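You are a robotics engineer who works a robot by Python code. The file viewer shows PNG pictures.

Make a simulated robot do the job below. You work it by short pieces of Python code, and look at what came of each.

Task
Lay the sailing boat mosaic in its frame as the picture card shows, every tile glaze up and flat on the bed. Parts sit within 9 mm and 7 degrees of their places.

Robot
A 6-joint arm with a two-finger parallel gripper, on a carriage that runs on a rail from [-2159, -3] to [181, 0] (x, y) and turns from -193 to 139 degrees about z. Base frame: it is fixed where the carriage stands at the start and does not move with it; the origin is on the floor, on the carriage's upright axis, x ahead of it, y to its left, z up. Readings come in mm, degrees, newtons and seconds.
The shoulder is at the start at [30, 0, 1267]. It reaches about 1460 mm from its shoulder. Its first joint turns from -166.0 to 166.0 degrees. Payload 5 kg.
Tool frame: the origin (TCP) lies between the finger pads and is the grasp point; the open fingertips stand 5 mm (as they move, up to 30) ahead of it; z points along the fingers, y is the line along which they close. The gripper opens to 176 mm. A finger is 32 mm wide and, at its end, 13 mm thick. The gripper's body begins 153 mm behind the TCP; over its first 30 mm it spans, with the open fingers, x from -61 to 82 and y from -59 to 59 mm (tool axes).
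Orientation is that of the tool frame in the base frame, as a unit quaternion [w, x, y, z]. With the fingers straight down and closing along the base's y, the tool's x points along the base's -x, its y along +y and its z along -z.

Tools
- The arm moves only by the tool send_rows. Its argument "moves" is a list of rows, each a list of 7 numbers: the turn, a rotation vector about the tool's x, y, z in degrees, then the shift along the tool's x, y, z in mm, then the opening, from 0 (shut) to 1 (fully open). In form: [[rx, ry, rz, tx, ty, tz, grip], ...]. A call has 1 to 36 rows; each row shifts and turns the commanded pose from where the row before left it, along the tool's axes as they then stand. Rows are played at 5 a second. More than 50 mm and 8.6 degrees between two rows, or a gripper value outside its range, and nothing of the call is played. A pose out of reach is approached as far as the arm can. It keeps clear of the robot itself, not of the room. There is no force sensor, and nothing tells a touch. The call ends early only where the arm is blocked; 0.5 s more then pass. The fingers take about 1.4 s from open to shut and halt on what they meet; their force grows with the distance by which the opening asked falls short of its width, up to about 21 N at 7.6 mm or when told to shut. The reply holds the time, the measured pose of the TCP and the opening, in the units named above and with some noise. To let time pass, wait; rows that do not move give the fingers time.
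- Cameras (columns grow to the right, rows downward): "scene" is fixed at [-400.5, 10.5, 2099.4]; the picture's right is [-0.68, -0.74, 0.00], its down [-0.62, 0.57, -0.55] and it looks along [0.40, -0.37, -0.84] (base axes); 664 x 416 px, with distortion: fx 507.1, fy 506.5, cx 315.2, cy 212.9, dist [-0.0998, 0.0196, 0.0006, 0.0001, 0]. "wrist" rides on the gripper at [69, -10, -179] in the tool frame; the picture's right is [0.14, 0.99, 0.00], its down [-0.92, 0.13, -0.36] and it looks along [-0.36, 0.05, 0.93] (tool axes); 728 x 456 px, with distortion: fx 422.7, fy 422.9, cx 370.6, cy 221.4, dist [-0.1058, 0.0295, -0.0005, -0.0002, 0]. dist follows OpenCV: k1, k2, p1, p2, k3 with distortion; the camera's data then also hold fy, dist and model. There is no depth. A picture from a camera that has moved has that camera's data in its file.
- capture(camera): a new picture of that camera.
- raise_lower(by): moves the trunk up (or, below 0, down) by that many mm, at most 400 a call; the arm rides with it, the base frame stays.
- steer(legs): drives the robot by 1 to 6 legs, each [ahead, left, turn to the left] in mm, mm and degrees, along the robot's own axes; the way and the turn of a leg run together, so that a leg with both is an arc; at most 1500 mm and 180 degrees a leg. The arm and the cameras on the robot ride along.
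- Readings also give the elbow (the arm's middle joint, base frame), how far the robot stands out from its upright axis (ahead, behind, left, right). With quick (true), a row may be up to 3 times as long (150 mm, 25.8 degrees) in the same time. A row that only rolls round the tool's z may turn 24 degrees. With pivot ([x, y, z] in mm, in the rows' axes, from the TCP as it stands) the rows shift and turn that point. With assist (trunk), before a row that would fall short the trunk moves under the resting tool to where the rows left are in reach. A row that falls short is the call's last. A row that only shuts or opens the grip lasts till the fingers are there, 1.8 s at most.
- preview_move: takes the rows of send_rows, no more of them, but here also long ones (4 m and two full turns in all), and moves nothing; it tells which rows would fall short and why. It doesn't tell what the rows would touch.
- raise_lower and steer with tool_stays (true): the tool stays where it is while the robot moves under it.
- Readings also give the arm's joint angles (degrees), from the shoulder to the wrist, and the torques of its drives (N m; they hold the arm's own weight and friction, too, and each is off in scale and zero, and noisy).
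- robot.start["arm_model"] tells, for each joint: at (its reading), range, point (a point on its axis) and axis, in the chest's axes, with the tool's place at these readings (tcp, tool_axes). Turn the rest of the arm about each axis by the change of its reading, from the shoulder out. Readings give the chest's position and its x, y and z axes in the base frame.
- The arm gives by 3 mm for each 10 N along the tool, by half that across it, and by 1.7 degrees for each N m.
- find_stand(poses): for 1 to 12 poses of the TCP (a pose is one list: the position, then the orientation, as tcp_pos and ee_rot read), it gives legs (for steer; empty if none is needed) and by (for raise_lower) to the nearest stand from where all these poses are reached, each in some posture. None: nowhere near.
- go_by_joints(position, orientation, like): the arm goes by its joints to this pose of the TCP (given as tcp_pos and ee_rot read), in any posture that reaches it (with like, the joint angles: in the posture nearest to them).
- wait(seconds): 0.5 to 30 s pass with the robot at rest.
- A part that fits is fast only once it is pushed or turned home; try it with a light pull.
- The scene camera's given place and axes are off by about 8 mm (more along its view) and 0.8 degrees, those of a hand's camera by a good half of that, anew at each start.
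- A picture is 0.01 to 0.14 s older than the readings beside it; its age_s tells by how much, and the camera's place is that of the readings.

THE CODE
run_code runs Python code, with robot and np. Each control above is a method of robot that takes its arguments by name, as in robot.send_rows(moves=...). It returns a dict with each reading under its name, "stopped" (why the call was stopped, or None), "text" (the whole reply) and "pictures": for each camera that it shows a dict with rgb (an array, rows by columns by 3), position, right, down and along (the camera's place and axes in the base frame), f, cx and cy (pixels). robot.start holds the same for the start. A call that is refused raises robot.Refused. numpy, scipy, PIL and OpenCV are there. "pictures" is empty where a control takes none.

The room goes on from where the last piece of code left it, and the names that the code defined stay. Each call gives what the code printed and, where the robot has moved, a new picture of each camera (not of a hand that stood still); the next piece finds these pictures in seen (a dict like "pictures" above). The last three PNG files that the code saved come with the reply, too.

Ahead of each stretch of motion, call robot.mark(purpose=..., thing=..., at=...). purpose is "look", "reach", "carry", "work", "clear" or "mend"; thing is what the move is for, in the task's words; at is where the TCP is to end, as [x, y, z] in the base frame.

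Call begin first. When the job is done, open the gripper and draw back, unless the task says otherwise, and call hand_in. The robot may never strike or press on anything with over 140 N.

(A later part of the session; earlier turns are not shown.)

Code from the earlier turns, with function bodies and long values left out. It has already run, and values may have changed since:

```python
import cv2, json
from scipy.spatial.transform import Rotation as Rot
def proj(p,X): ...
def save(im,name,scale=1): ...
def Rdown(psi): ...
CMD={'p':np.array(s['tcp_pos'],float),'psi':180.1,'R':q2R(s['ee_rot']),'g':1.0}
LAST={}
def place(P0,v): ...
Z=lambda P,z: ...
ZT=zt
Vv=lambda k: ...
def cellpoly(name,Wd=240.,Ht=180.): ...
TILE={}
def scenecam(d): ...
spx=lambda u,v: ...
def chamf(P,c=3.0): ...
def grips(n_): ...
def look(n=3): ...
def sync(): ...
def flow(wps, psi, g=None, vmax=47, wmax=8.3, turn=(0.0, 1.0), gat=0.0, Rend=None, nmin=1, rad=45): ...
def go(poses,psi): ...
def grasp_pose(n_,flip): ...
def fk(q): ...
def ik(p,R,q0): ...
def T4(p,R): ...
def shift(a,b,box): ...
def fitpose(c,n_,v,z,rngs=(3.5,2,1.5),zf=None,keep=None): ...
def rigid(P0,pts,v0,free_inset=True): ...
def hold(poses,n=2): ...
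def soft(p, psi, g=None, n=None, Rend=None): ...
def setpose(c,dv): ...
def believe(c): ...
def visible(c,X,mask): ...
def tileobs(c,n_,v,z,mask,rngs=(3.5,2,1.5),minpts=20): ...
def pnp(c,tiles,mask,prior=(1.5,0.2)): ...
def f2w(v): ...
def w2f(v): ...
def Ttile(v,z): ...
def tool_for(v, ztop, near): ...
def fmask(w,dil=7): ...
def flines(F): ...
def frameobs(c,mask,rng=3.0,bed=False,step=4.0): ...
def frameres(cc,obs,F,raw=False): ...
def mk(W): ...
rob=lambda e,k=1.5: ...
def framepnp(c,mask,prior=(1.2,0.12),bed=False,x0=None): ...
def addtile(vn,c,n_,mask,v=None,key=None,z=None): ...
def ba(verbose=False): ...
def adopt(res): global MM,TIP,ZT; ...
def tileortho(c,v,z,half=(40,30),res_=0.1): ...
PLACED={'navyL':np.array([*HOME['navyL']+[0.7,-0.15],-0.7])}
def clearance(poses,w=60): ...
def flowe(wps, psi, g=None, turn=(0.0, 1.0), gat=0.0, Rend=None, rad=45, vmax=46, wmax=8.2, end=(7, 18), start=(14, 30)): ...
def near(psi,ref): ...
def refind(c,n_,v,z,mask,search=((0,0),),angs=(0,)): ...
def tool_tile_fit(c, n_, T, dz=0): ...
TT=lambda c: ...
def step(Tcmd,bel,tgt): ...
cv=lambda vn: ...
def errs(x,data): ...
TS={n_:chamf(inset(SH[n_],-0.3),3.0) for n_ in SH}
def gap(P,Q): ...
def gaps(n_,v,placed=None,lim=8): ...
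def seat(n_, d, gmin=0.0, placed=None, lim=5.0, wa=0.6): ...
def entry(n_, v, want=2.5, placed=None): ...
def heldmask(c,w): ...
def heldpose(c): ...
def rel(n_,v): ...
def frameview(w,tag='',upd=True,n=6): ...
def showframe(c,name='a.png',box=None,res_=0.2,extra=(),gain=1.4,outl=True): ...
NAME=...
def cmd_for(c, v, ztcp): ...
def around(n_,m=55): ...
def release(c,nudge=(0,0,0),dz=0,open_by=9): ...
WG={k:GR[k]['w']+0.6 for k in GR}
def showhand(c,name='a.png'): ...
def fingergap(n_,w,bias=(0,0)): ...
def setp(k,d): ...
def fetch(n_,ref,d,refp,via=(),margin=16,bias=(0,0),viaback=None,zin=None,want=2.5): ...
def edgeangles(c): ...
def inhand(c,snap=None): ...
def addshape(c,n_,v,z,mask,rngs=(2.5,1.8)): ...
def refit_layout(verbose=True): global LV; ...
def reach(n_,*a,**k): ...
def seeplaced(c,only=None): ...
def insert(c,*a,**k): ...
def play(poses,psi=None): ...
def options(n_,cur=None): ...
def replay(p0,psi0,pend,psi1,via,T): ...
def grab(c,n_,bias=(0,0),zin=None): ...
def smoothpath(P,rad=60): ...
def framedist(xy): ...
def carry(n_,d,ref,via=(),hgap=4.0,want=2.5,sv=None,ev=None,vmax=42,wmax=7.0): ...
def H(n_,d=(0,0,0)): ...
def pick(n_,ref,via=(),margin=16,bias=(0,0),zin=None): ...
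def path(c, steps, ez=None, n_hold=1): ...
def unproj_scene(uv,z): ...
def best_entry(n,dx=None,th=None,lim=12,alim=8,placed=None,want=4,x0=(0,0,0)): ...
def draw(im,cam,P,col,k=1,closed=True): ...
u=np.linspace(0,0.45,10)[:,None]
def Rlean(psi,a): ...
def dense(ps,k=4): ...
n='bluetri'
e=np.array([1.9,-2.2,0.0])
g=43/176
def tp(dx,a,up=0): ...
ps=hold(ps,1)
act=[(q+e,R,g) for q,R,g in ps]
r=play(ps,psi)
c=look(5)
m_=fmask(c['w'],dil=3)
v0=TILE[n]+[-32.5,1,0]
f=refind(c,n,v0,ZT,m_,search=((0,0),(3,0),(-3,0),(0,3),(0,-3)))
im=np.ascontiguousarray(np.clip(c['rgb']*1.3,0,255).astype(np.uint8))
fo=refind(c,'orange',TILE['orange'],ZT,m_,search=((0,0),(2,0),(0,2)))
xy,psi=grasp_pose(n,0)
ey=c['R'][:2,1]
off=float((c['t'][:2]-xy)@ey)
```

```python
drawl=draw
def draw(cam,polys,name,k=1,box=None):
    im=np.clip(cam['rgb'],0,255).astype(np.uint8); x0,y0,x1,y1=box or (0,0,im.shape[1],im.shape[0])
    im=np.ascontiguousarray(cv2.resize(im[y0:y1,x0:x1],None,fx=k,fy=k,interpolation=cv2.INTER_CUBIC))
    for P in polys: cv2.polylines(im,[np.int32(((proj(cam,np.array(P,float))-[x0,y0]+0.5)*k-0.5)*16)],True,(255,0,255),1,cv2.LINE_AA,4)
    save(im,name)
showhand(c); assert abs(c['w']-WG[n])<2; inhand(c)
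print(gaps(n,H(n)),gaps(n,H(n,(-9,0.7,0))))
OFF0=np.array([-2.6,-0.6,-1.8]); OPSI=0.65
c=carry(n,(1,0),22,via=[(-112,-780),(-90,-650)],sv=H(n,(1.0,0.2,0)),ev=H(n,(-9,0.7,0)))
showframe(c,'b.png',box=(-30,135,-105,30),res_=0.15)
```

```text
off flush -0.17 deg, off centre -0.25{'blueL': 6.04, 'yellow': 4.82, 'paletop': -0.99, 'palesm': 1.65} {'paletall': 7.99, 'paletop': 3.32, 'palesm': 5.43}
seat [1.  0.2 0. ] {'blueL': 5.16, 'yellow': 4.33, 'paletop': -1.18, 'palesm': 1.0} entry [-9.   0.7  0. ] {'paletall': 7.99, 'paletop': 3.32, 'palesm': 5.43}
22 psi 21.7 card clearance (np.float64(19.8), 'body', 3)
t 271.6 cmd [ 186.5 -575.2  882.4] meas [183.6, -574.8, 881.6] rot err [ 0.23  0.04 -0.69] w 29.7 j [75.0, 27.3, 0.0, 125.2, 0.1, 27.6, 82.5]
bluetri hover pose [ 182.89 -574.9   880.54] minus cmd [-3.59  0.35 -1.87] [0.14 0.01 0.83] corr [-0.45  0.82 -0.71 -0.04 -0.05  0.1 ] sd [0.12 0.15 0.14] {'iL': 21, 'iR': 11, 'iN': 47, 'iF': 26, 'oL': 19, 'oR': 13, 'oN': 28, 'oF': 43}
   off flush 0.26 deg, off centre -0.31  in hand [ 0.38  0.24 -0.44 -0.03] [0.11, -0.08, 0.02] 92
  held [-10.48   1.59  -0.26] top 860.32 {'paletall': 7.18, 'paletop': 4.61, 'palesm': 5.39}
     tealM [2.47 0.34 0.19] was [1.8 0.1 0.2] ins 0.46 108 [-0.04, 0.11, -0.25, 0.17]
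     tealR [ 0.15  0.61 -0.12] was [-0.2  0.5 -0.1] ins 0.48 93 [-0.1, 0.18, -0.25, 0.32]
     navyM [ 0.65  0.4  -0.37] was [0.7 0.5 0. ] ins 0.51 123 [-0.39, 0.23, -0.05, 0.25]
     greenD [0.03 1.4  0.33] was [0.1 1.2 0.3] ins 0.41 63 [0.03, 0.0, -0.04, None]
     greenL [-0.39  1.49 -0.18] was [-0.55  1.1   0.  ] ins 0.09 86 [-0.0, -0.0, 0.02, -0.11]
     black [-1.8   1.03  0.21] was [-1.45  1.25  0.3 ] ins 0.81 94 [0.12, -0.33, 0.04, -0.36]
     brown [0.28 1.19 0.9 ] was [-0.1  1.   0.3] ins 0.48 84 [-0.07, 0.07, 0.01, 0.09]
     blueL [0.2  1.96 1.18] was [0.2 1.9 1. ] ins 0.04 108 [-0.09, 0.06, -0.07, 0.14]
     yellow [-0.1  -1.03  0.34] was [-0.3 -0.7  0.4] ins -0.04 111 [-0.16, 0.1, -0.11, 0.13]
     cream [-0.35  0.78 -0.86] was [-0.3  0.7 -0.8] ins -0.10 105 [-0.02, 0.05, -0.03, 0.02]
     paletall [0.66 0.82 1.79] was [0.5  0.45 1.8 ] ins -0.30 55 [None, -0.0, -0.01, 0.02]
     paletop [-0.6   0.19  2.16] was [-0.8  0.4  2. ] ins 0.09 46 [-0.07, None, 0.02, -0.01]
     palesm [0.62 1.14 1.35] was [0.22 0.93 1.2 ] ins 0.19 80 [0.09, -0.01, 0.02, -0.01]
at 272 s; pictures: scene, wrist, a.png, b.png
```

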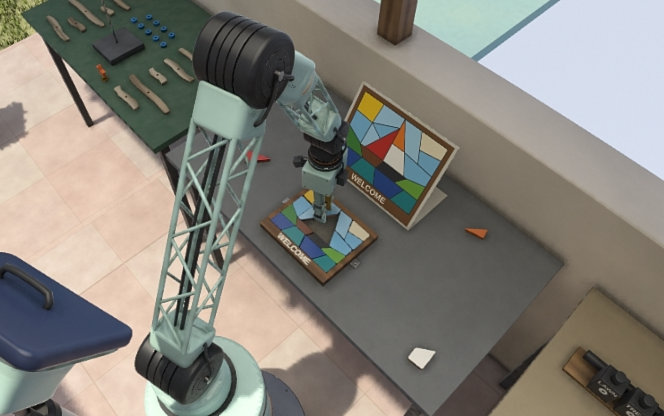

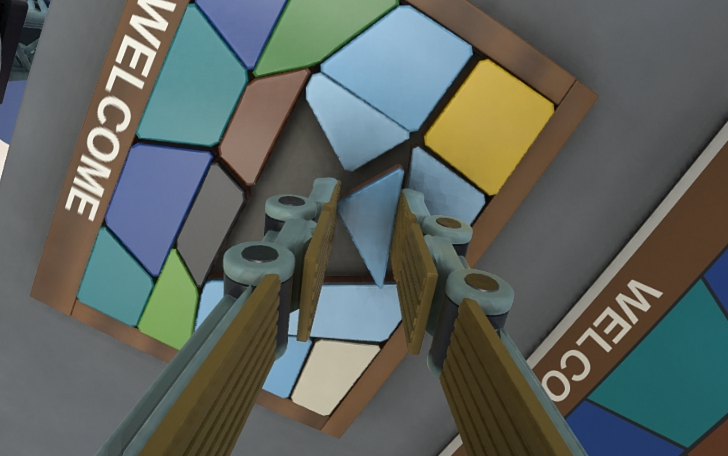

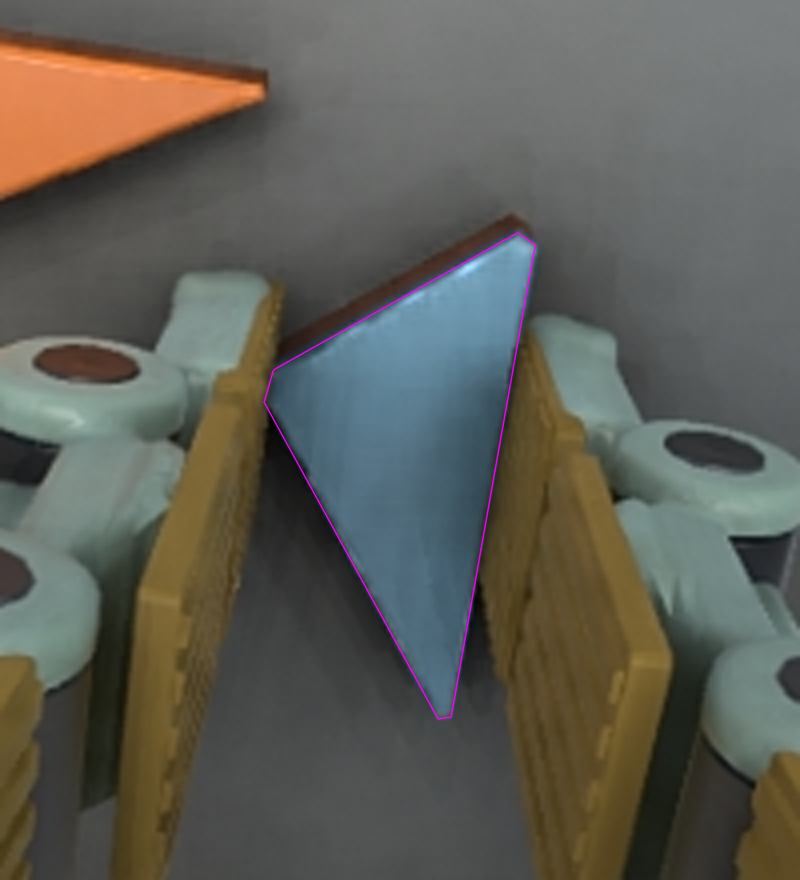

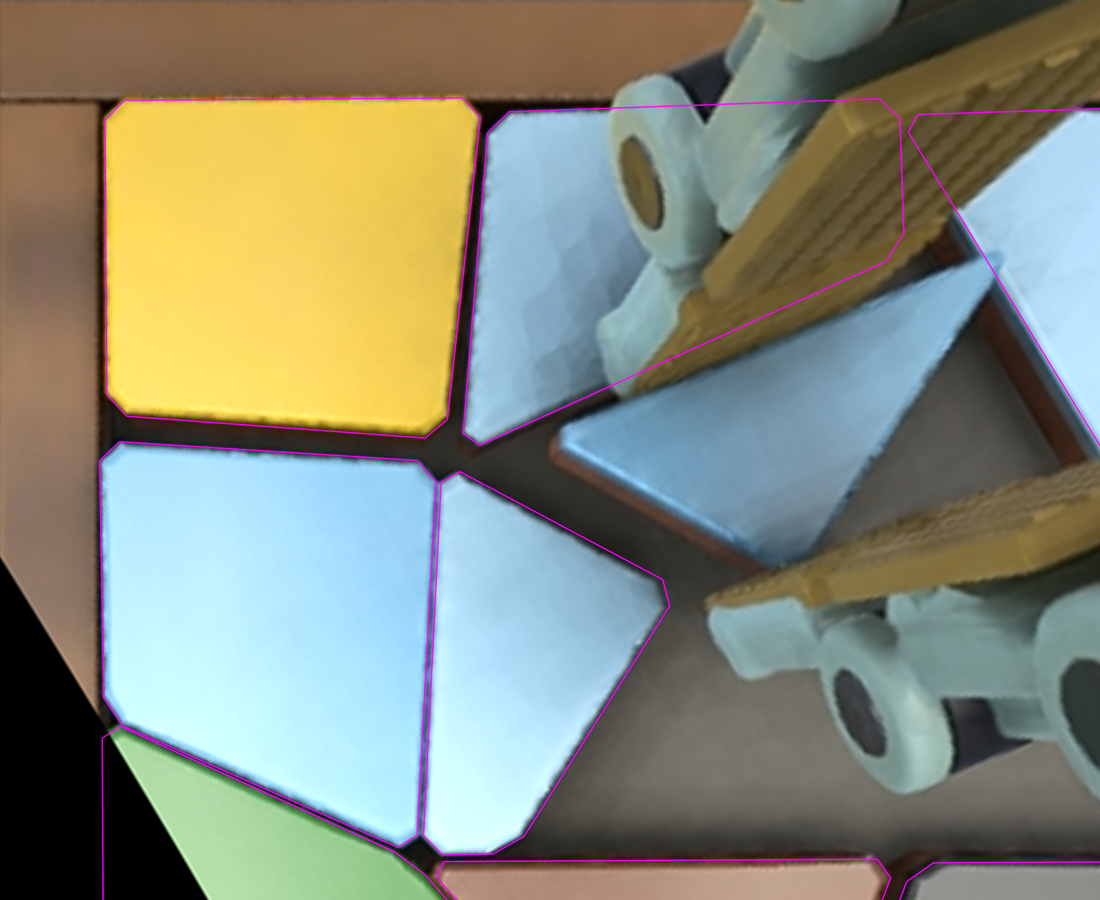

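```python
setp('brown',(0.1,1.0,0.7)); setp('palesm',(0.35,1.0,1.25))
z=874.5
c=path(c,[((-10,1.3,0),878.5),((-9.3,1,0),875.8),((-7,0.6,0),z+0.1),((-3,0,0),z),((0.8,-0.5,0),z),((3.0,-0.6,0),z),((2.7,-0.3,0),z)],ez=-1.8)
showframe(c,'b.png',box=(-30,135,-105,30),res_=0.15)
```

```text
t 273.2 cmd [ 199.7 -577.1  876.3] meas [199.6, -575.0, 874.5] rot err [ 0.09  0.13 -0.44] w 29.7 j [73.6, 28.1, 0.0, 124.7, 0.1, 27.4, 83.8]
   torques [0.65, -49.21, -0.96, -20.56, 0.14, 0.66, 0.86]
bluetri in pose [ 198.12 -576.91  874.67] minus cmd [-1.53  0.18 -1.63] [0.14 0.01 0.62] corr [-1.48  0.22 -1.26 -0.03 -0.04  0.12] sd [0.09 0.15 0.16] {'iL': 27, 'iR': 11, 'iN': 50, 'iF': 27, 'oL': 22, 'oR': 8, 'oN': 25, 'oF': 42}
   off flush 0.51 deg, off centre -0.40  in hand [-0.02  0.1  -0.25  0.06] [0.03, -0.02, 0.03] 89 [-1.74  4.19 20.22]
  held [ 4.73 -0.38 -0.46] top 854.45 {'blueL': 2.91, 'yellow': 1.3, 'paletop': -3.33, 'palesm': -0.2}
     navyL [1.41 0.46 0.1 ] was [ 0.65  0.45 -0.1 ] ins 0.70 55 [-0.03, -0.01, -0.0, None]
     tealM [2.27 0.36 0.29] was [1.8 0.1 0.2] ins 0.41 110 [-0.07, 0.19, -0.33, 0.16]
     tealR [-0.06  0.57 -0.08] was [-0.2  0.5 -0.1] ins 0.44 93 [-0.15, 0.2, -0.26, 0.41]
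     navyM [ 0.49  0.37 -0.32] was [0.7 0.5 0. ] ins 0.51 123 [-0.34, 0.2, -0.05, 0.2]
     greenD [0.21 1.26 0.36] was [0.1 1.2 0.3] ins 0.25 81 [0.01, 0.05, -0.06, 0.03]
     greenL [-0.43  1.46 -0.2 ] was [-0.55  1.1   0.  ] ins 0.09 82 [-0.01, -0.01, 0.02, 0.04]
     black [-1.95  0.99  0.28] was [-1.45  1.25  0.3 ] ins 0.78 94 [0.12, -0.36, 0.07, -0.4]
     brown [0.03 1.18 0.95] was [0.1 1.  0.7] ins 0.48 84 [-0.11, 0.09, -0.01, 0.07]
     blueL [0.07 1.9  1.24] was [0.2 1.9 1. ] ins -0.02 109 [-0.1, 0.06, -0.09, 0.17]
     yellow [ 0.34 -1.05  0.74] was [-0.3 -0.7  0.4] ins 0.01 111 [-0.01, 0.04, -0.04, 0.06]
     cream [-0.3   0.78 -0.88] was [-0.3  0.7 -0.8] ins -0.09 105 [0.01, 0.03, -0.01, 0.02]
     paletall [0.64 0.65 1.75] was [0.5  0.45 1.8 ] ins -0.24 77 [None, 0.01, 0.01, -0.0]
     palesm [0.51 1.07 1.76] was [0.35 1.   1.25] ins 0.22 52 [0.0, -0.01, None, -0.01]
at 273 s; pictures: scene, wrist, b.png
```

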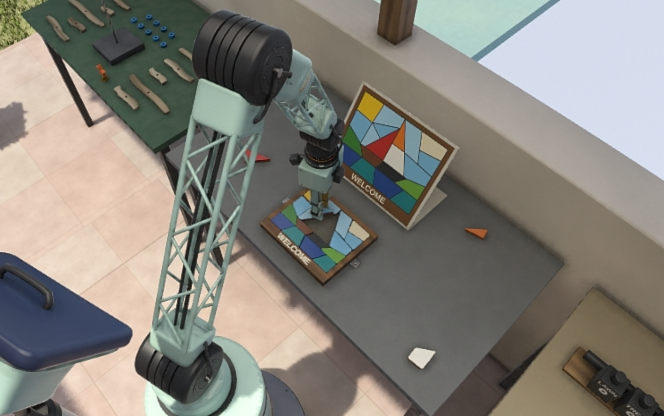

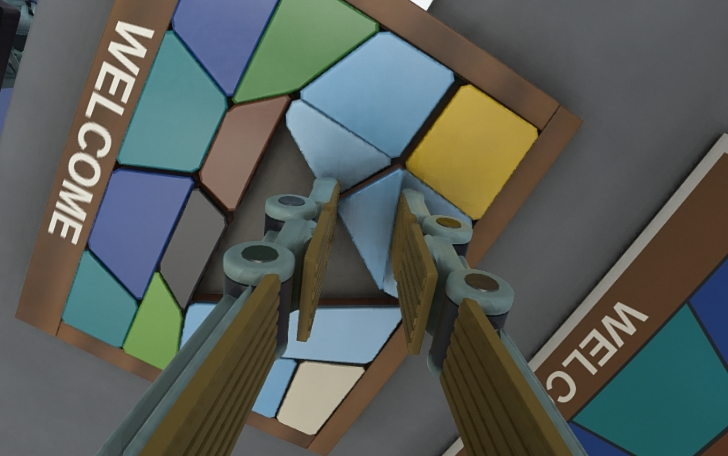

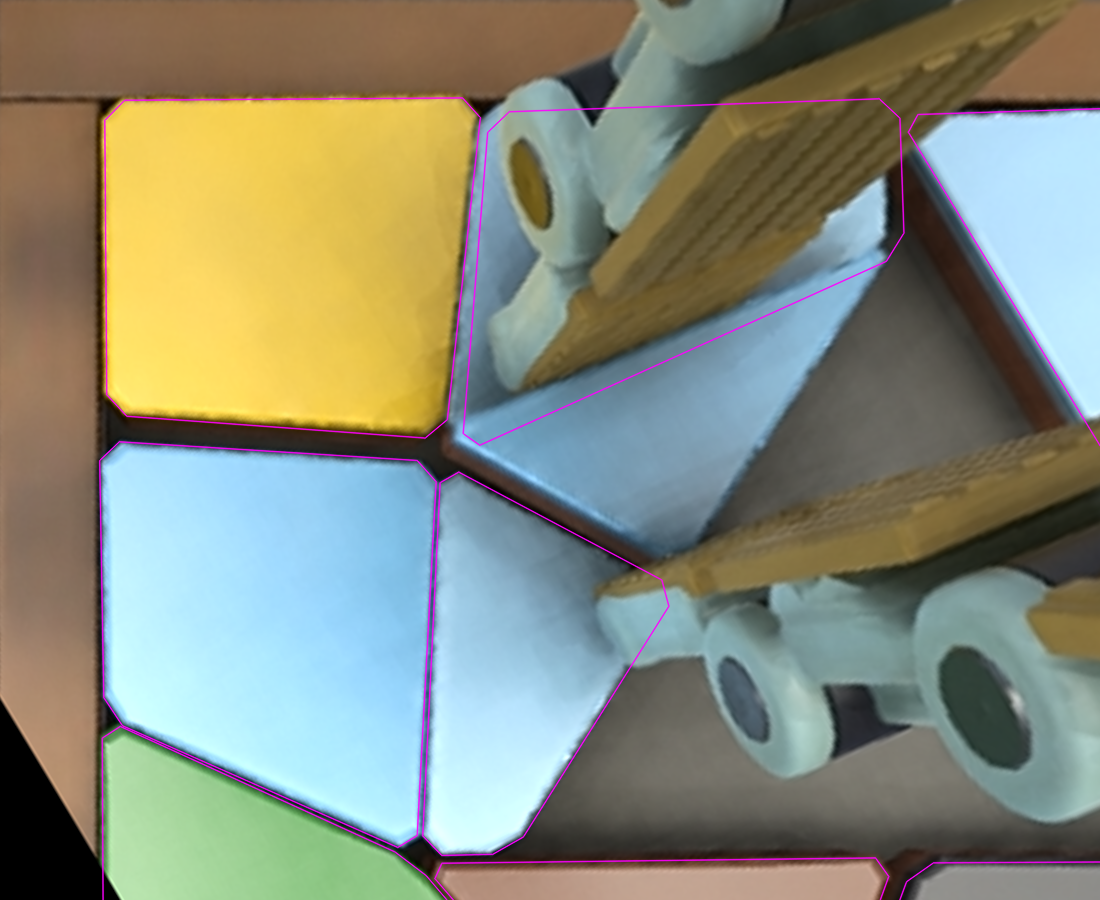

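```python
setp('paletop',(1.7,-0.5,0)); setp('yellow',(0.2,-0.7,0.5)); setp('palesm',(0.45,1.05,1.6))
c=release(c,nudge=(-2.2,0,0),open_by=5)
showframe(c,'b.png',box=(-30,135,-105,30),res_=0.15); print(CMD['psi'],options('red'),TILE['red'])
```

```text
t 274.7 cmd [ 197.5 -577.1  876.3] meas [197.0, -575.5, 874.1] rot err [ 0.11  0.02 -0.44] w 34.0 j [73.8, 28.0, 0.0, 124.9, 0.0, 27.2, 83.7]
bluetri let go pose [ 195.44 -576.22  874.89] minus cmd [-2.01  0.88 -1.41] [ 0.08 -0.06  0.57] corr [-1.84  0.83 -1.4  -0.04 -0.02  0.03] sd [0.09 0.15 0.15] {'iL': 26, 'iR': 11, 'iN': 49, 'iF': 27, 'oL': 22, 'oR': 9, 'oN': 32, 'oF': 42}
  lies [1.47 0.44 0.08] ins 0.06 90 [-0.06, 0.02, 0.04] rms 0.18 {'blueL': 4.63, 'yellow': 4.57, 'paletop': 1.91, 'palesm': 0.71}
     navyL [1.52 0.53 0.09] was [ 0.65  0.45 -0.1 ] ins 0.65 52 [-0.03, -0.02, -0.01, None]
     tealM [2.34 0.37 0.23] was [1.8 0.1 0.2] ins 0.41 110 [-0.06, 0.15, -0.32, 0.17]
     tealR [-0.06  0.57 -0.09] was [-0.2  0.5 -0.1] ins 0.46 93 [-0.11, 0.18, -0.3, 0.31]
     navyM [ 0.42  0.46 -0.37] was [0.7 0.5 0. ] ins 0.46 123 [-0.41, 0.29, -0.05, 0.27]
     greenD [0.1  1.31 0.34] was [0.1 1.2 0.3] ins 0.28 77 [-0.0, -0.05, -0.07, -0.12]
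     greenL [-0.44  1.51 -0.1 ] was [-0.55  1.1   0.  ] ins 0.12 74 [0.0, -0.0, -0.01, -0.12]
     black [-1.96  1.04  0.26] was [-1.45  1.25  0.3 ] ins 0.79 94 [0.1, -0.35, 0.09, -0.35]
     brown [0.1  1.22 0.93] was [0.1 1.  0.7] ins 0.49 84 [-0.11, 0.09, -0.05, 0.11]
     blueL [0.09 1.94 1.23] was [0.2 1.9 1. ] ins -0.01 109 [-0.11, 0.07, -0.11, 0.17]
     yellow [ 0.37 -1.02  0.74] was [ 0.2 -0.7  0.5] ins 0.01 111 [-0.05, 0.04, -0.05, 0.06]
     cream [-0.29  0.81 -0.96] was [-0.3  0.7 -0.8] ins -0.10 105 [-0.02, 0.03, -0.01, 0.01]
     paletall [0.67 0.59 1.88] was [0.5  0.45 1.8 ] ins -0.17 83 [None, -0.01, -0.01, 0.01]
     paletop [ 1.37 -0.41  0.98] was [ 1.7 -0.5  0. ] ins 0.21 45 [-0.01, -0.03, None, 0.02]
     palesm [0.51 1.09 1.42] was [0.45 1.05 1.6 ] ins 0.24 73 [0.17, -0.02, 0.01, -0.02]
     bluetri [1.47 0.44 0.08] was [1.47 0.44 0.08] ins 0.06 90 [-0.06, 0.02, 0.04]
21.93307086573092 [(37, 21, 57), (215, 201, 237)] [ 515.50573191 -574.15692239  -35.788112  ]
at 275 s; pictures: scene, wrist, b.png
```

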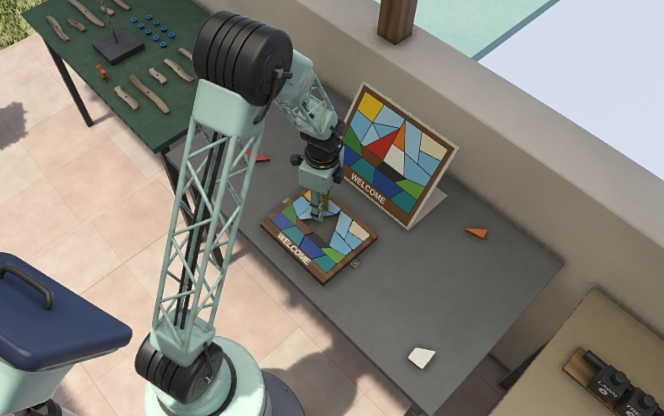

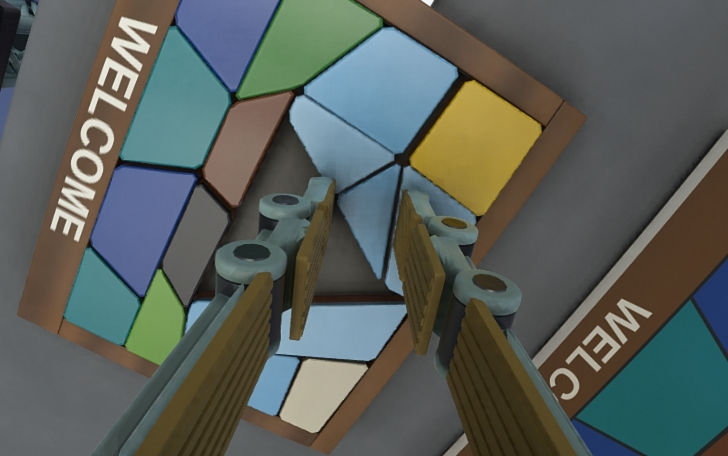

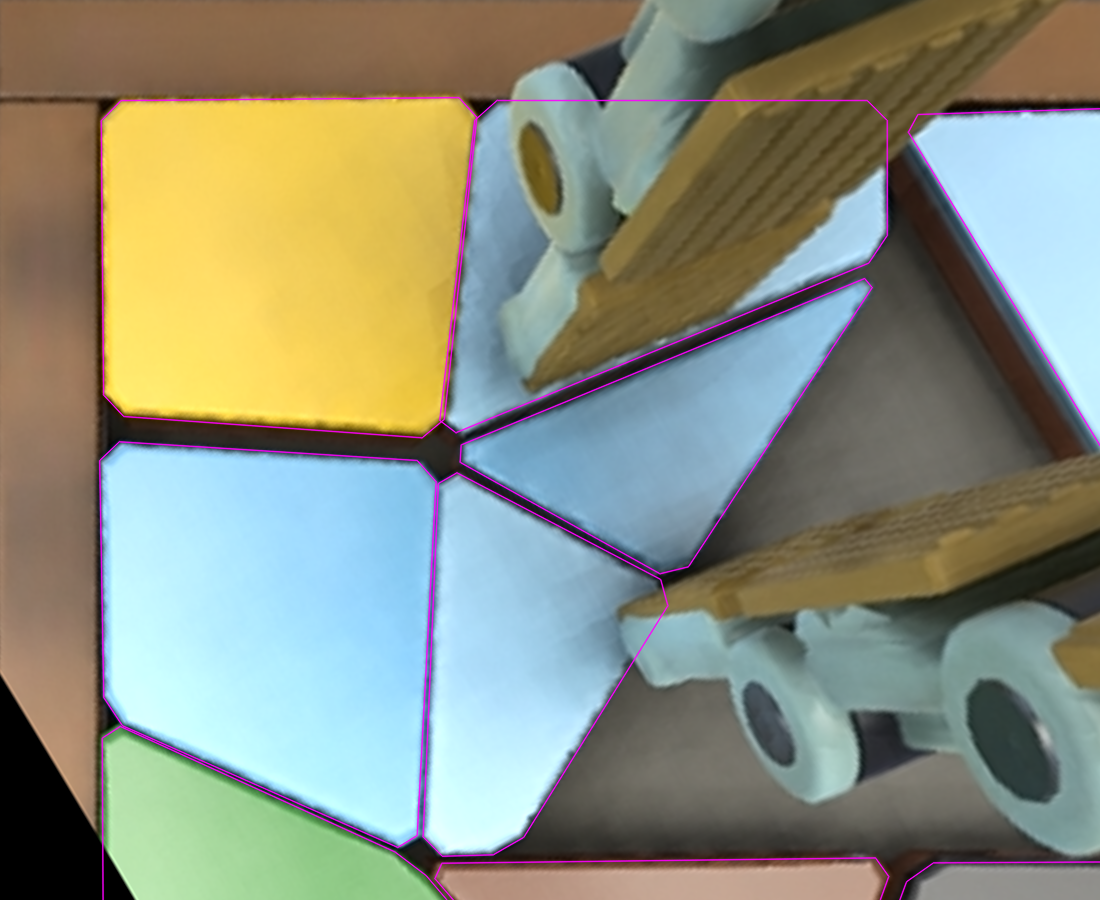

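```python
setp('paletop',(1.45,-0.35,0.5)); setp('bluetri',(1.4,0.35,0.1)); setp('palesm',(0.4,1.0,1.4))
n='red'; print(gaps(n,H(n)),gaps(n,H(n,(-7,-1.5,0)))); sv=seat(n,(1,0)); print(rel(n,sv),gaps(n,sv))
OFF0=np.array([-2.8,0.2,-1.8]); OFFT=np.array([-3.0,1.5,-1.5]); ZO=-1.5
c=pick(n,21,zin=21.8)
c=carry(n,(1,0),57,sv=H(n,(1.8,1.5,0)),ev=H(n,(-7,-1.5,0)))
showframe(c,'b.png',box=(-80,90,-100,45),res_=0.15)
```

```text
{'black': 6.68, 'brown': 1.64, 'paletop': 4.67, 'palesm': 0.27, 'bluetri': 1.93} {'black': 3.89, 'brown': 3.14, 'paletall': 7.01, 'palesm': 5.41, 'bluetri': 6.94}
[2.09 1.85 0.68] {'black': 6.74, 'brown': -0.0, 'paletop': 5.12, 'palesm': -0.0, 'bluetri': 0.65}
red psi 20.8 13 card clearance (np.float64(112.0), 'tip', 0)
t 277.6 cmd [ 524.8 -565.5  876.7] meas [522.5, -559.2, 875.9] rot err [-0.15  0.2  -0.44] w 62.0 j [48.6, 36.2, 0.0, 105.9, 0.2, 37.7, 109.9]
   cam minus cmd [-2.98  5.58 -0.19]
   red [ 513.83 -573.8   -35.79    0.36] moved [-1.7  0.4  0. ] 130 [0.06, -0.04, -0.04] rms 0.38
   finger room {}
t 279.2 cmd [ 523.1 -567.6  853.9] meas [520.2, -561.8, 852.5] rot err [-0.17  0.32 -0.75] w 45.6 j [49.0, 37.7, 0.0, 106.4, 0.3, 35.8, 110.0]
   heights [852.4 852.4 852.5 853.2] -> top of tile 21.6 ahead of the TCP
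   width 45.6 expected 45.8 fit [0.18 0.54 0.32] ins 0.45 117 [0.05, -0.05, -0.12] rms 0.36 in hand [-9.14  6.78 21.59]
   off flush -0.31 deg, off centre -0.49[-9.14  6.78 21.59]
seat [1.8 1.5 0. ] {'black': 6.87, 'brown': 0.16, 'paletop': 5.36, 'palesm': -0.43, 'bluetri': 1.25} entry [-7.  -1.5  0. ] {'black': 3.89, 'brown': 3.14, 'paletall': 7.01, 'palesm': 5.41, 'bluetri': 6.94}
18 psi 55.8 card clearance (np.float64(139.3), 'tip', 7)
t 282.9 cmd [ 174.  -538.9  883.8] meas [173.4, -537.6, 881.9] rot err [ 0.26  0.01 -0.54] w 45.6 j [75.1, 25.3, 0.0, 129.9, -0.3, 24.9, 48.7]
red hover pose [ 170.41 -538.64  880.89] minus cmd [-3.54  0.23 -2.89] [-0.04  0.09  0.62] corr [-0.81  0.22 -0.34 -0.07 -0.03  0.1 ] sd [0.19 0.11 0.14] {'iL': 36, 'iR': 16, 'iN': 43, 'iF': 29, 'oL': 29, 'oR': 16, 'oN': 34, 'oF': 24}
   off flush 0.38 deg, off centre -0.02  in hand [ 0.23 -0.31 -0.69  0.46] [0.04, 0.02, 0.09] 130
  held [-8.08 -2.58 -0.71] top 859.31 {'black': 4.77, 'brown': 4.13, 'paletall': 5.08, 'palesm': 5.23, 'bluetri': 7.21}
     navyL [1.01 0.18 0.05] was [ 0.65  0.45 -0.1 ] ins 1.04 65 [None, -0.02, -0.01, -0.05]
     tealM [ 2.13  0.49 -0.1 ] was [1.8 0.1 0.2] ins 0.45 99 [-0.01, 0.02, -0.11, 0.03]
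     tealR [-0.11  0.93 -0.1 ] was [-0.2  0.5 -0.1] ins 0.56 93 [-0.06, 0.07, -0.16, 0.05]
     navyM [ 0.63  0.56 -0.38] was [0.7 0.5 0. ] ins 0.55 123 [-0.3, 0.21, -0.05, 0.18]
     greenD [-0.01  1.22  0.05] was [0.1 1.2 0.3] ins 0.30 103 [0.0, -0.05, -0.03, -0.04]
     greenL [-0.78  1.56 -0.12] was [-0.55  1.1   0.  ] ins 0.13 92 [0.01, -0.06, 0.04, -0.13]
     black [-1.66  1.33  0.23] was [-1.45  1.25  0.3 ] ins 0.79 56 [0.02, -0.11, 0.11, -0.75]
     brown [-0.03  1.32  0.71] was [0.1 1.  0.7] ins 0.29 83 [-0.06, 0.05, -0.02, 0.09]
     blueL [-0.13  1.97  0.99] was [0.2 1.9 1. ] ins 0.05 108 [-0.06, 0.04, -0.06, 0.08]
     yellow [-0.02 -0.88  0.68] was [ 0.2 -0.7  0.5] ins -0.00 88 [0.0, -0.07, 0.04, -0.04]
     cream [-0.88  1.19 -0.91] was [-0.3  0.7 -0.8] ins -0.15 63 [None, 0.01, -0.01, -0.01]
     paletall [0.22 0.84 1.75] was [0.5  0.45 1.8 ] ins -0.12 85 [None, -0.01, -0.02, 0.03]
     palesm [0.48 1.55 1.59] was [0.4 1.  1.4] ins 0.39 51 [-0.03, 0.05, None, 0.01]
at 283 s; pictures: scene, wrist, a.png, b.png
```

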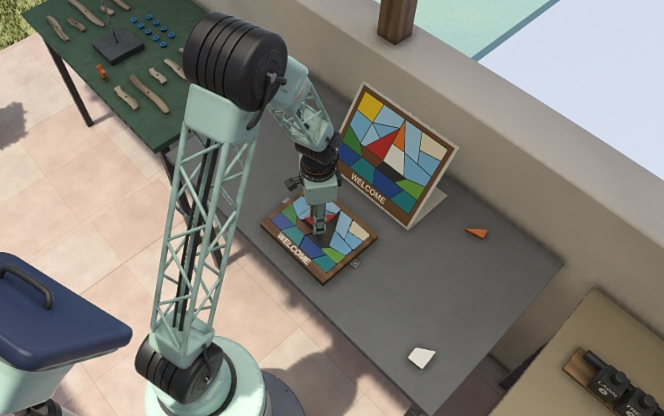

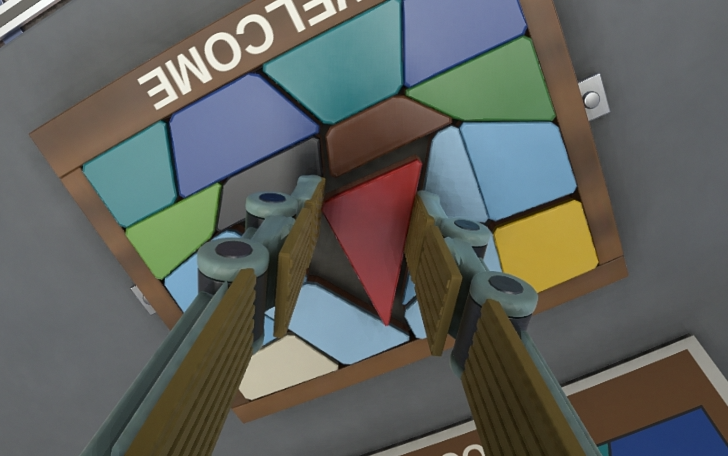

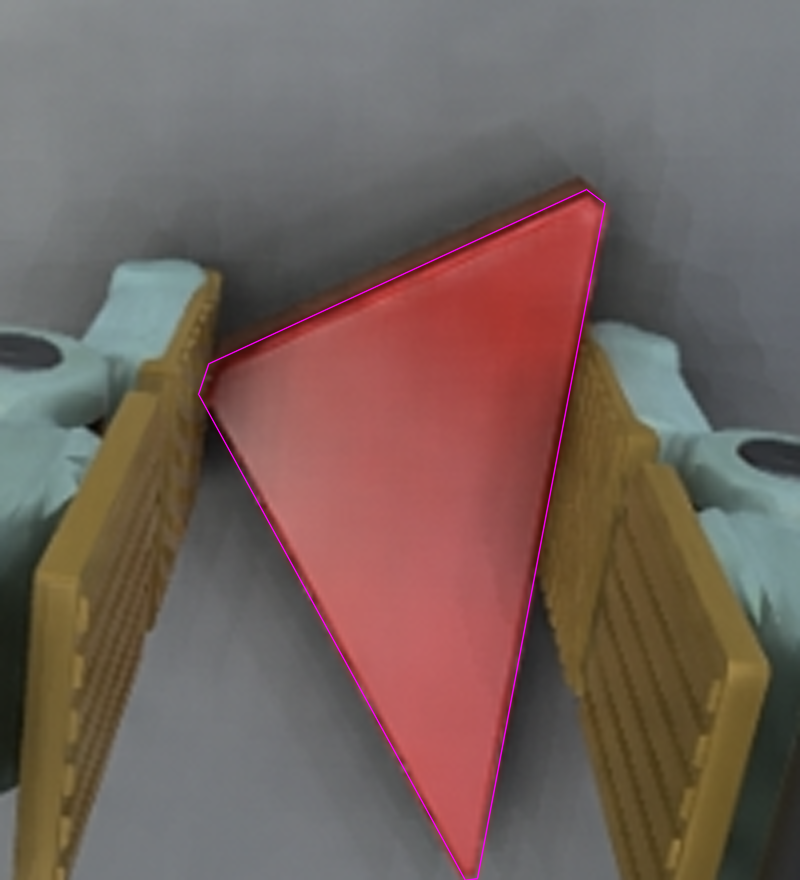

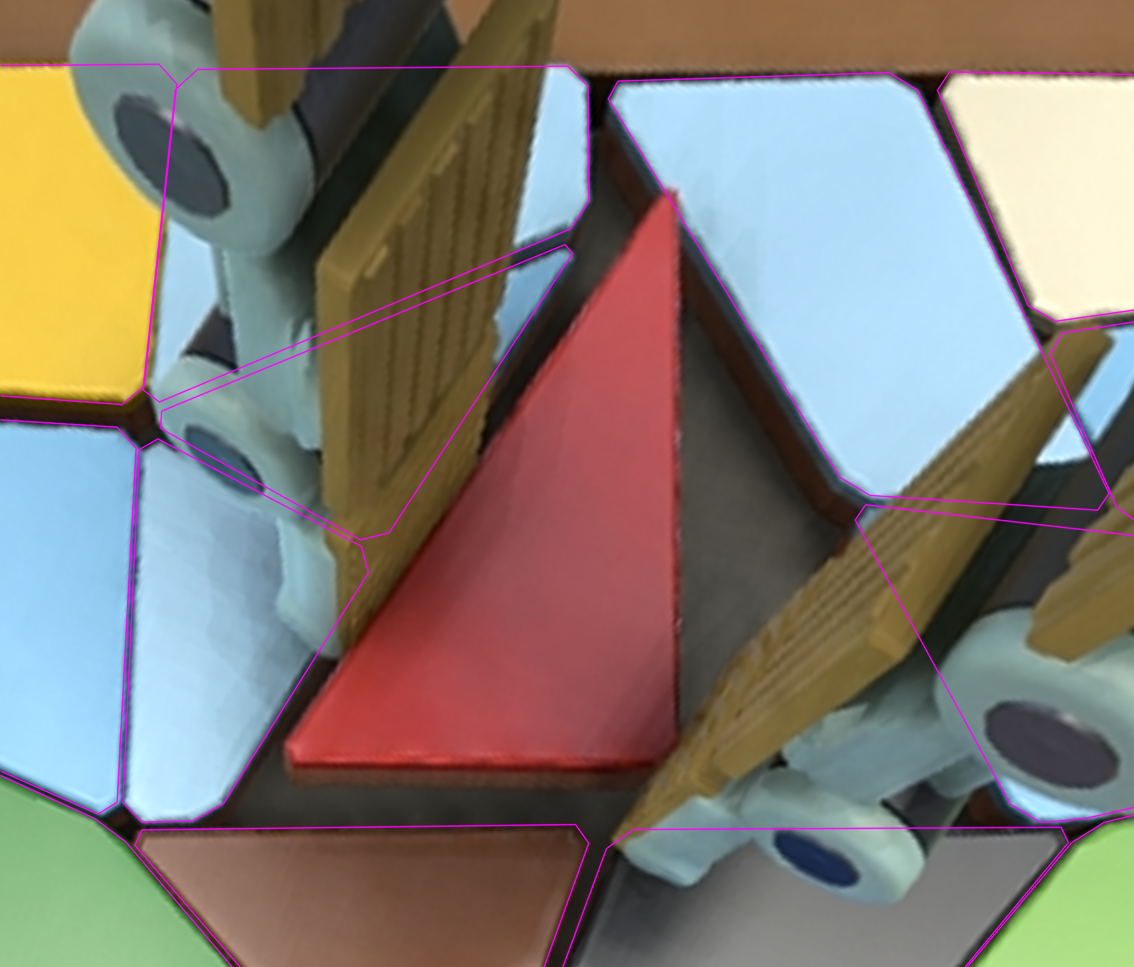

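```python
z=875.3
c=path(c,[((-7.3,-2,-0.3),879),((-6.5,-1.5,0),876.3),((-4.5,-0.3,0),z+0.1),((-1.5,1.3,0),z),((1.2,1.8,0.1),z),((2.2,1.8,0.2),z)],ez=-2.3)
showframe(c,'b.png',box=(-80,90,-100,45),res_=0.15)
```

```text
t 284.4 cmd [ 184.  -534.5  877.6] meas [180.7, -533.8, 875.1] rot err [ 0.11 -0.2  -0.45] w 45.6 j [74.1, 25.6, 0.0, 130.4, -0.3, 23.9, 49.1]
   torques [-0.74, -45.31, -1.23, -17.81, 0.62, 1.29, 0.52]
red in pose [ 178.57 -533.7   875.08] minus cmd [-5.47  0.77 -2.52] [-0.1   0.05  0.45] corr [-1.46  1.11 -1.24 -0.05 -0.07  0.05] sd [0.18 0.1  0.16] {'iL': 40, 'iR': 16, 'iN': 48, 'iF': 29, 'oL': 29, 'oR': 14, 'oN': 37, 'oF': 28}
   off flush 0.08 deg, off centre -0.12  in hand [0.02 0.12 0.3  0.6 ] [-0.02, -0.06, -0.01] 137 [-9.15  7.09 21.59]
  held [0.28 2.45 0.32] top 853.51 {'black': 5.07, 'brown': -0.72, 'paletop': 6.61, 'palesm': 1.59, 'bluetri': 2.84}
     navyL [ 1.    0.23 -0.02] was [ 0.65  0.45 -0.1 ] ins 1.07 72 [0.51, -0.02, -0.04, -0.06]
     tealM [2.22 0.56 0.11] was [1.8 0.1 0.2] ins 0.43 98 [-0.01, -0.03, -0.07, -0.01]
     tealR [-0.11  0.94 -0.08] was [-0.2  0.5 -0.1] ins 0.55 93 [-0.06, 0.08, -0.09, -0.0]
     navyM [ 0.59  0.57 -0.34] was [0.7 0.5 0. ] ins 0.56 123 [-0.3, 0.19, -0.05, 0.2]
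     greenD [-0.08  1.31  0.1 ] was [0.1 1.2 0.3] ins 0.30 103 [-0.0, 0.02, -0.01, -0.01]
     greenL [-0.72  1.57 -0.12] was [-0.55  1.1   0.  ] ins 0.07 95 [-0.0, -0.07, 0.07, -0.08]
     black [-0.98  1.37 -0.49] was [-1.45  1.25  0.3 ] ins 0.61 46 [0.0, -0.01, -0.03, None]
     brown [0.12 1.42 0.61] was [0.1 1.  0.7] ins 0.12 46 [0.03, 0.0, -0.1, -0.02]
     blueL [0.27 2.09 1.16] was [0.2 1.9 1. ] ins 0.07 99 [-0.02, 0.02, -0.03, 0.06]
     yellow [-0.05 -0.78  0.85] was [ 0.2 -0.7  0.5] ins -0.02 70 [0.01, None, -0.03, -0.02]
     cream [-0.7   1.14 -0.93] was [-0.3  0.7 -0.8] ins -0.09 69 [0.01, None, 0.01, -0.01]
     paletall [0.3  0.93 1.94] was [0.5  0.45 1.8 ] ins -0.22 92 [None, -0.01, 0.02, 0.03]
at 284 s; pictures: scene, wrist, b.png
```

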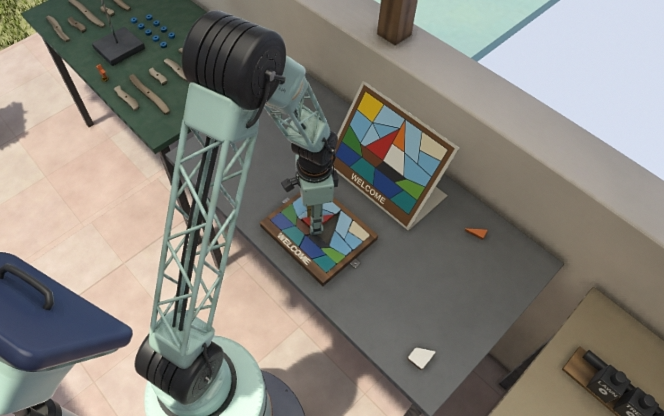

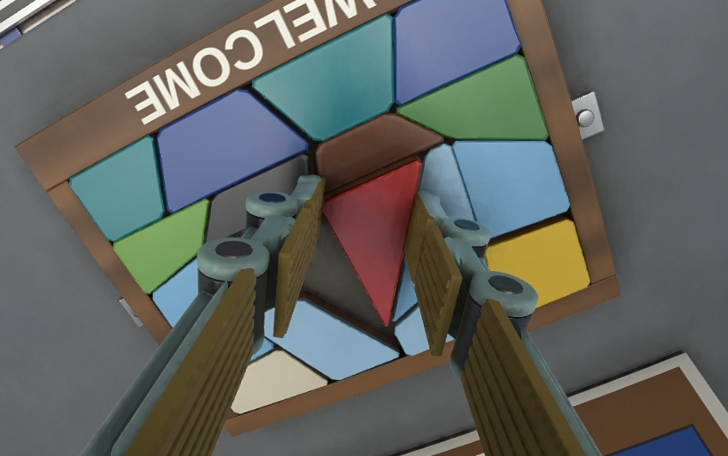

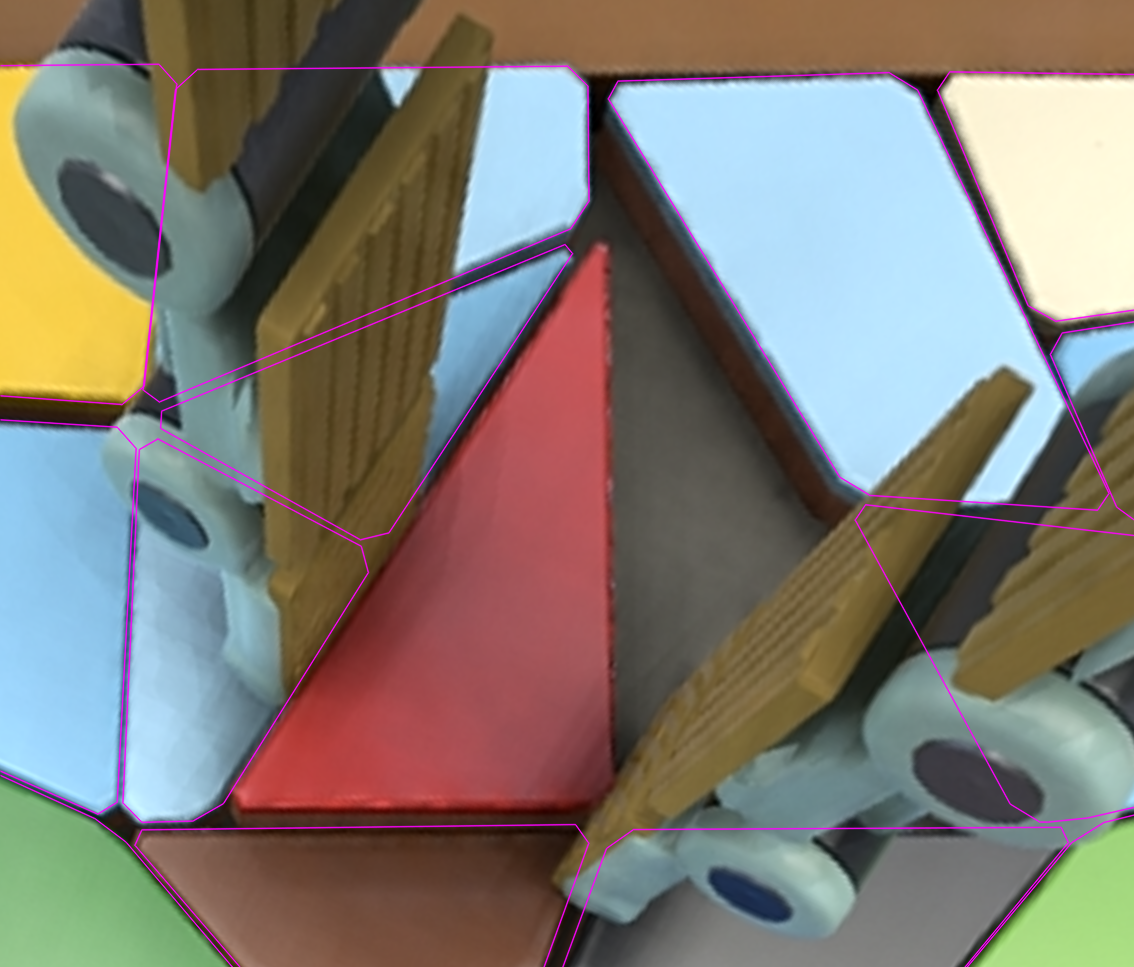

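```python
setp('brown',(0.1,1.15,0.6))
c=release(c,nudge=(0.5,-0.8,0),open_by=5)
showframe(c,'b.png',box=(-80,90,-100,45),res_=0.15); print(CMD['psi'],options('orange'),options('white'),TILE['orange'],LAST['joint torques'])
```

```text
t 285.9 cmd [ 184.5 -535.3  877.6] meas [180.6, -533.3, 876.2] rot err [ 0.    0.   -0.55] w 51.4 j [74.1, 25.7, 0.0, 130.3, -0.1, 24.1, 48.7]
red let go pose [ 179.63 -534.28  875.19] minus cmd [-4.91  0.99 -2.41] [-0.02 -0.05  0.55] corr [-1.5   0.09 -1.43 -0.1  -0.08  0.02] sd [0.18 0.1  0.16] {'iL': 40, 'iR': 15, 'iN': 48, 'iF': 29, 'oL': 29, 'oR': 12, 'oN': 37, 'oF': 23}
  lies [1.57 1.74 0.29] ins 0.43 132 [0.04, -0.03, 0.02] rms 0.27 {'black': 6.49, 'brown': 0.19, 'paletop': 5.48, 'palesm': 0.1, 'bluetri': 1.41}
     navyL [0.94 0.26 0.05] was [ 0.65  0.45 -0.1 ] ins 1.00 72 [0.49, -0.03, -0.01, -0.04]
     tealM [2.19 0.58 0.25] was [1.8 0.1 0.2] ins 0.35 100 [-0.07, 0.03, -0.03, 0.01]
     tealR [-0.2   0.93 -0.06] was [-0.2  0.5 -0.1] ins 0.58 93 [-0.03, 0.05, -0.09, 0.03]
     navyM [ 0.52  0.56 -0.36] was [0.7 0.5 0. ] ins 0.57 123 [-0.27, 0.21, -0.05, 0.17]
     greenD [-0.01  1.34  0.37] was [0.1 1.2 0.3] ins 0.30 102 [-0.03, 0.07, -0.09, 0.02]
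     greenL [-0.79  1.54 -0.08] was [-0.55  1.1   0.  ] ins 0.09 88 [0.01, -0.04, 0.05, -0.11]
     brown [ 0.31  1.44 -0.08] was [0.1  1.15 0.6 ] ins 0.21 80 [-0.06, 0.11, -0.02, 0.06]
     blueL [0.24 2.06 1.09] was [0.2 1.9 1. ] ins 0.04 95 [-0.01, 0.02, -0.04, 0.04]
     yellow [-0.06 -0.98  0.8 ] was [ 0.2 -0.7  0.5] ins -0.05 61 [0.03, None, 0.01, -0.03]
     cream [-0.69  1.18 -0.91] was [-0.3  0.7 -0.8] ins -0.08 75 [-0.01, 0.1, 0.01, 0.03]
     paletall [0.26 1.02 1.83] was [0.5  0.45 1.8 ] ins -0.24 94 [None, -0.0, 0.01, 0.01]
     red [1.59 1.73 0.25] was [1.57 1.74 0.29] ins 0.42 136 [0.05, -0.03, 0.03]
56.67917053579813 [(117, 43, -60), (270, 223, 120)] [(134, 95, 0), (406, -85, 180)] [-170.60691754 -882.55779086  103.65778001] [0.05, -45.04, -1.15, -20.08, 0.11, 0.79, 0.77]
at 286 s; pictures: scene, wrist, b.png
```

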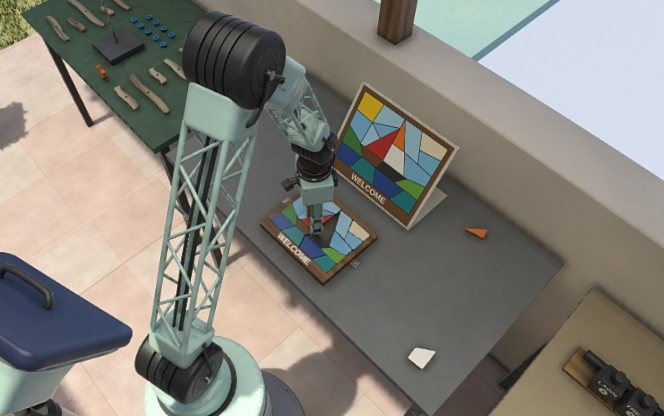

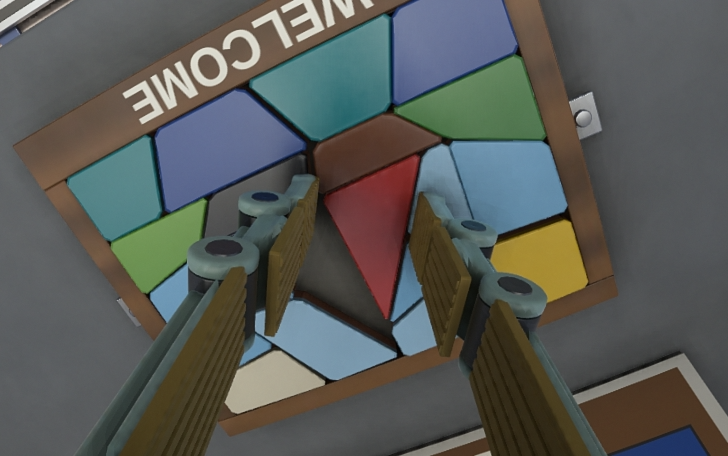

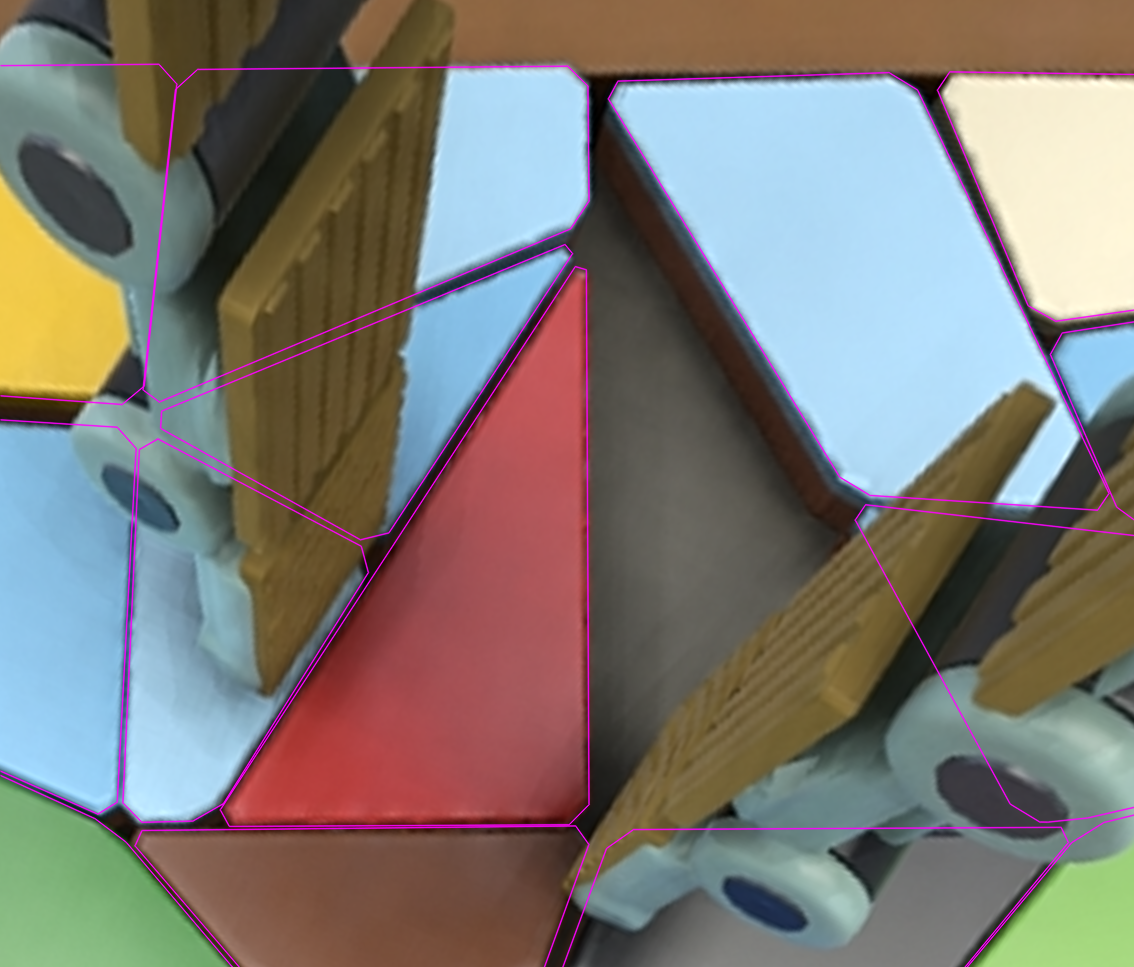

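```python
setp('red',(1.65,1.45,0.3)); setp('brown',(0.2,1.2,0.1)); setp('black',(-1.3,1.1,0.0)); setp('paletall',(0.45,0.55,1.85))
n='orange'; print(gaps(n,H(n))); sv=seat(n,(0.3,-1)); print(rel(n,sv),gaps(n,sv))
for d in [(-2,8,0),(-2,10,0),(-1.5,12,0),(-2,14,0)]: print(d,gaps(n,H(n,d)))
P=dict(PLACED); P['orange']=H('orange',(2,-2,0)); print(gaps('white',H('white'),P),best_entry('white',placed=P,alim=2))
P['blueR']=H('blueR',(-0.4,1.8,0)); print(gaps('white',H('white'),P),best_entry('white',placed=P,alim=2))
print(gaps('blueR',PLACED['blueR']),gaps('paletall',PLACED['paletall']))
xy,psi=grasp_pose('orange',0); print(xy,psi,[ (a,clearance([(np.r_[xy,853],Rdown(a),0)],45)) for a in (43,223)])
```

```text
{'wF': 4.6, 'blueR': 7.01, 'paletall': -1.05, 'paletop': 2.44, 'bluetri': 4.9, 'red': 2.77}
[ 2.32 -2.38  0.37] {'wF': 2.28, 'paletall': 0.0, 'paletop': -0.0, 'bluetri': 2.51, 'red': 0.55}
(-2, 8, 0) {'blueR': 2.15, 'paletall': 1.42, 'paletop': 4.44, 'bluetri': 6.9, 'red': 4.73}
(-2, 10, 0) {'blueR': 3.1, 'paletall': 2.47, 'paletop': 4.44, 'bluetri': 6.9, 'red': 4.72}
(-1.5, 12, 0) {'blueR': 4.5, 'paletall': 3.94, 'paletop': 3.94, 'bluetri': 6.4, 'red': 4.21}
(-2, 14, 0) {'blueR': 5.02, 'paletall': 4.56, 'paletop': 4.44, 'bluetri': 6.9, 'red': 4.7}
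{'black': 2.1, 'brown': 6.78, 'blueR': -0.9, 'paletall': 3.74, 'red': 2.52, 'orange': 3.0} (array([ 1.21,  0.51, -1.  ,  0.99]), {'black': 0.99, 'brown': 5.63, 'blueR': 0.99, 'paletall': 4.76, 'red': 0.99, 'orange': 3.13})
{'black': 2.1, 'brown': 6.78, 'blueR': 0.46, 'paletall': 3.74, 'red': 2.52, 'orange': 3.0} (array([0.96, 0.54, 0.  , 1.56]), {'black': 1.56, 'brown': 5.72, 'blueR': 1.56, 'paletall': 4.7, 'red': 1.56, 'orange': 3.54})
{'wR': 1.51, 'greenL': 0.49, 'black': 0.83, 'bluesm': 1.38, 'paletall': 1.38} {'wF': 1.03, 'blueR': 1.38, 'bluesm': 0.19, 'cream': 1.1, 'paletop': 3.07}
[-179.41917673 -884.87405679] 223.2977800088599 [(43, (np.float64(25.5), 'body', 0)), (223, (np.float64(0.0), 'body', 0))]
at 286 s; pictures: none, as the robot has not moved
```

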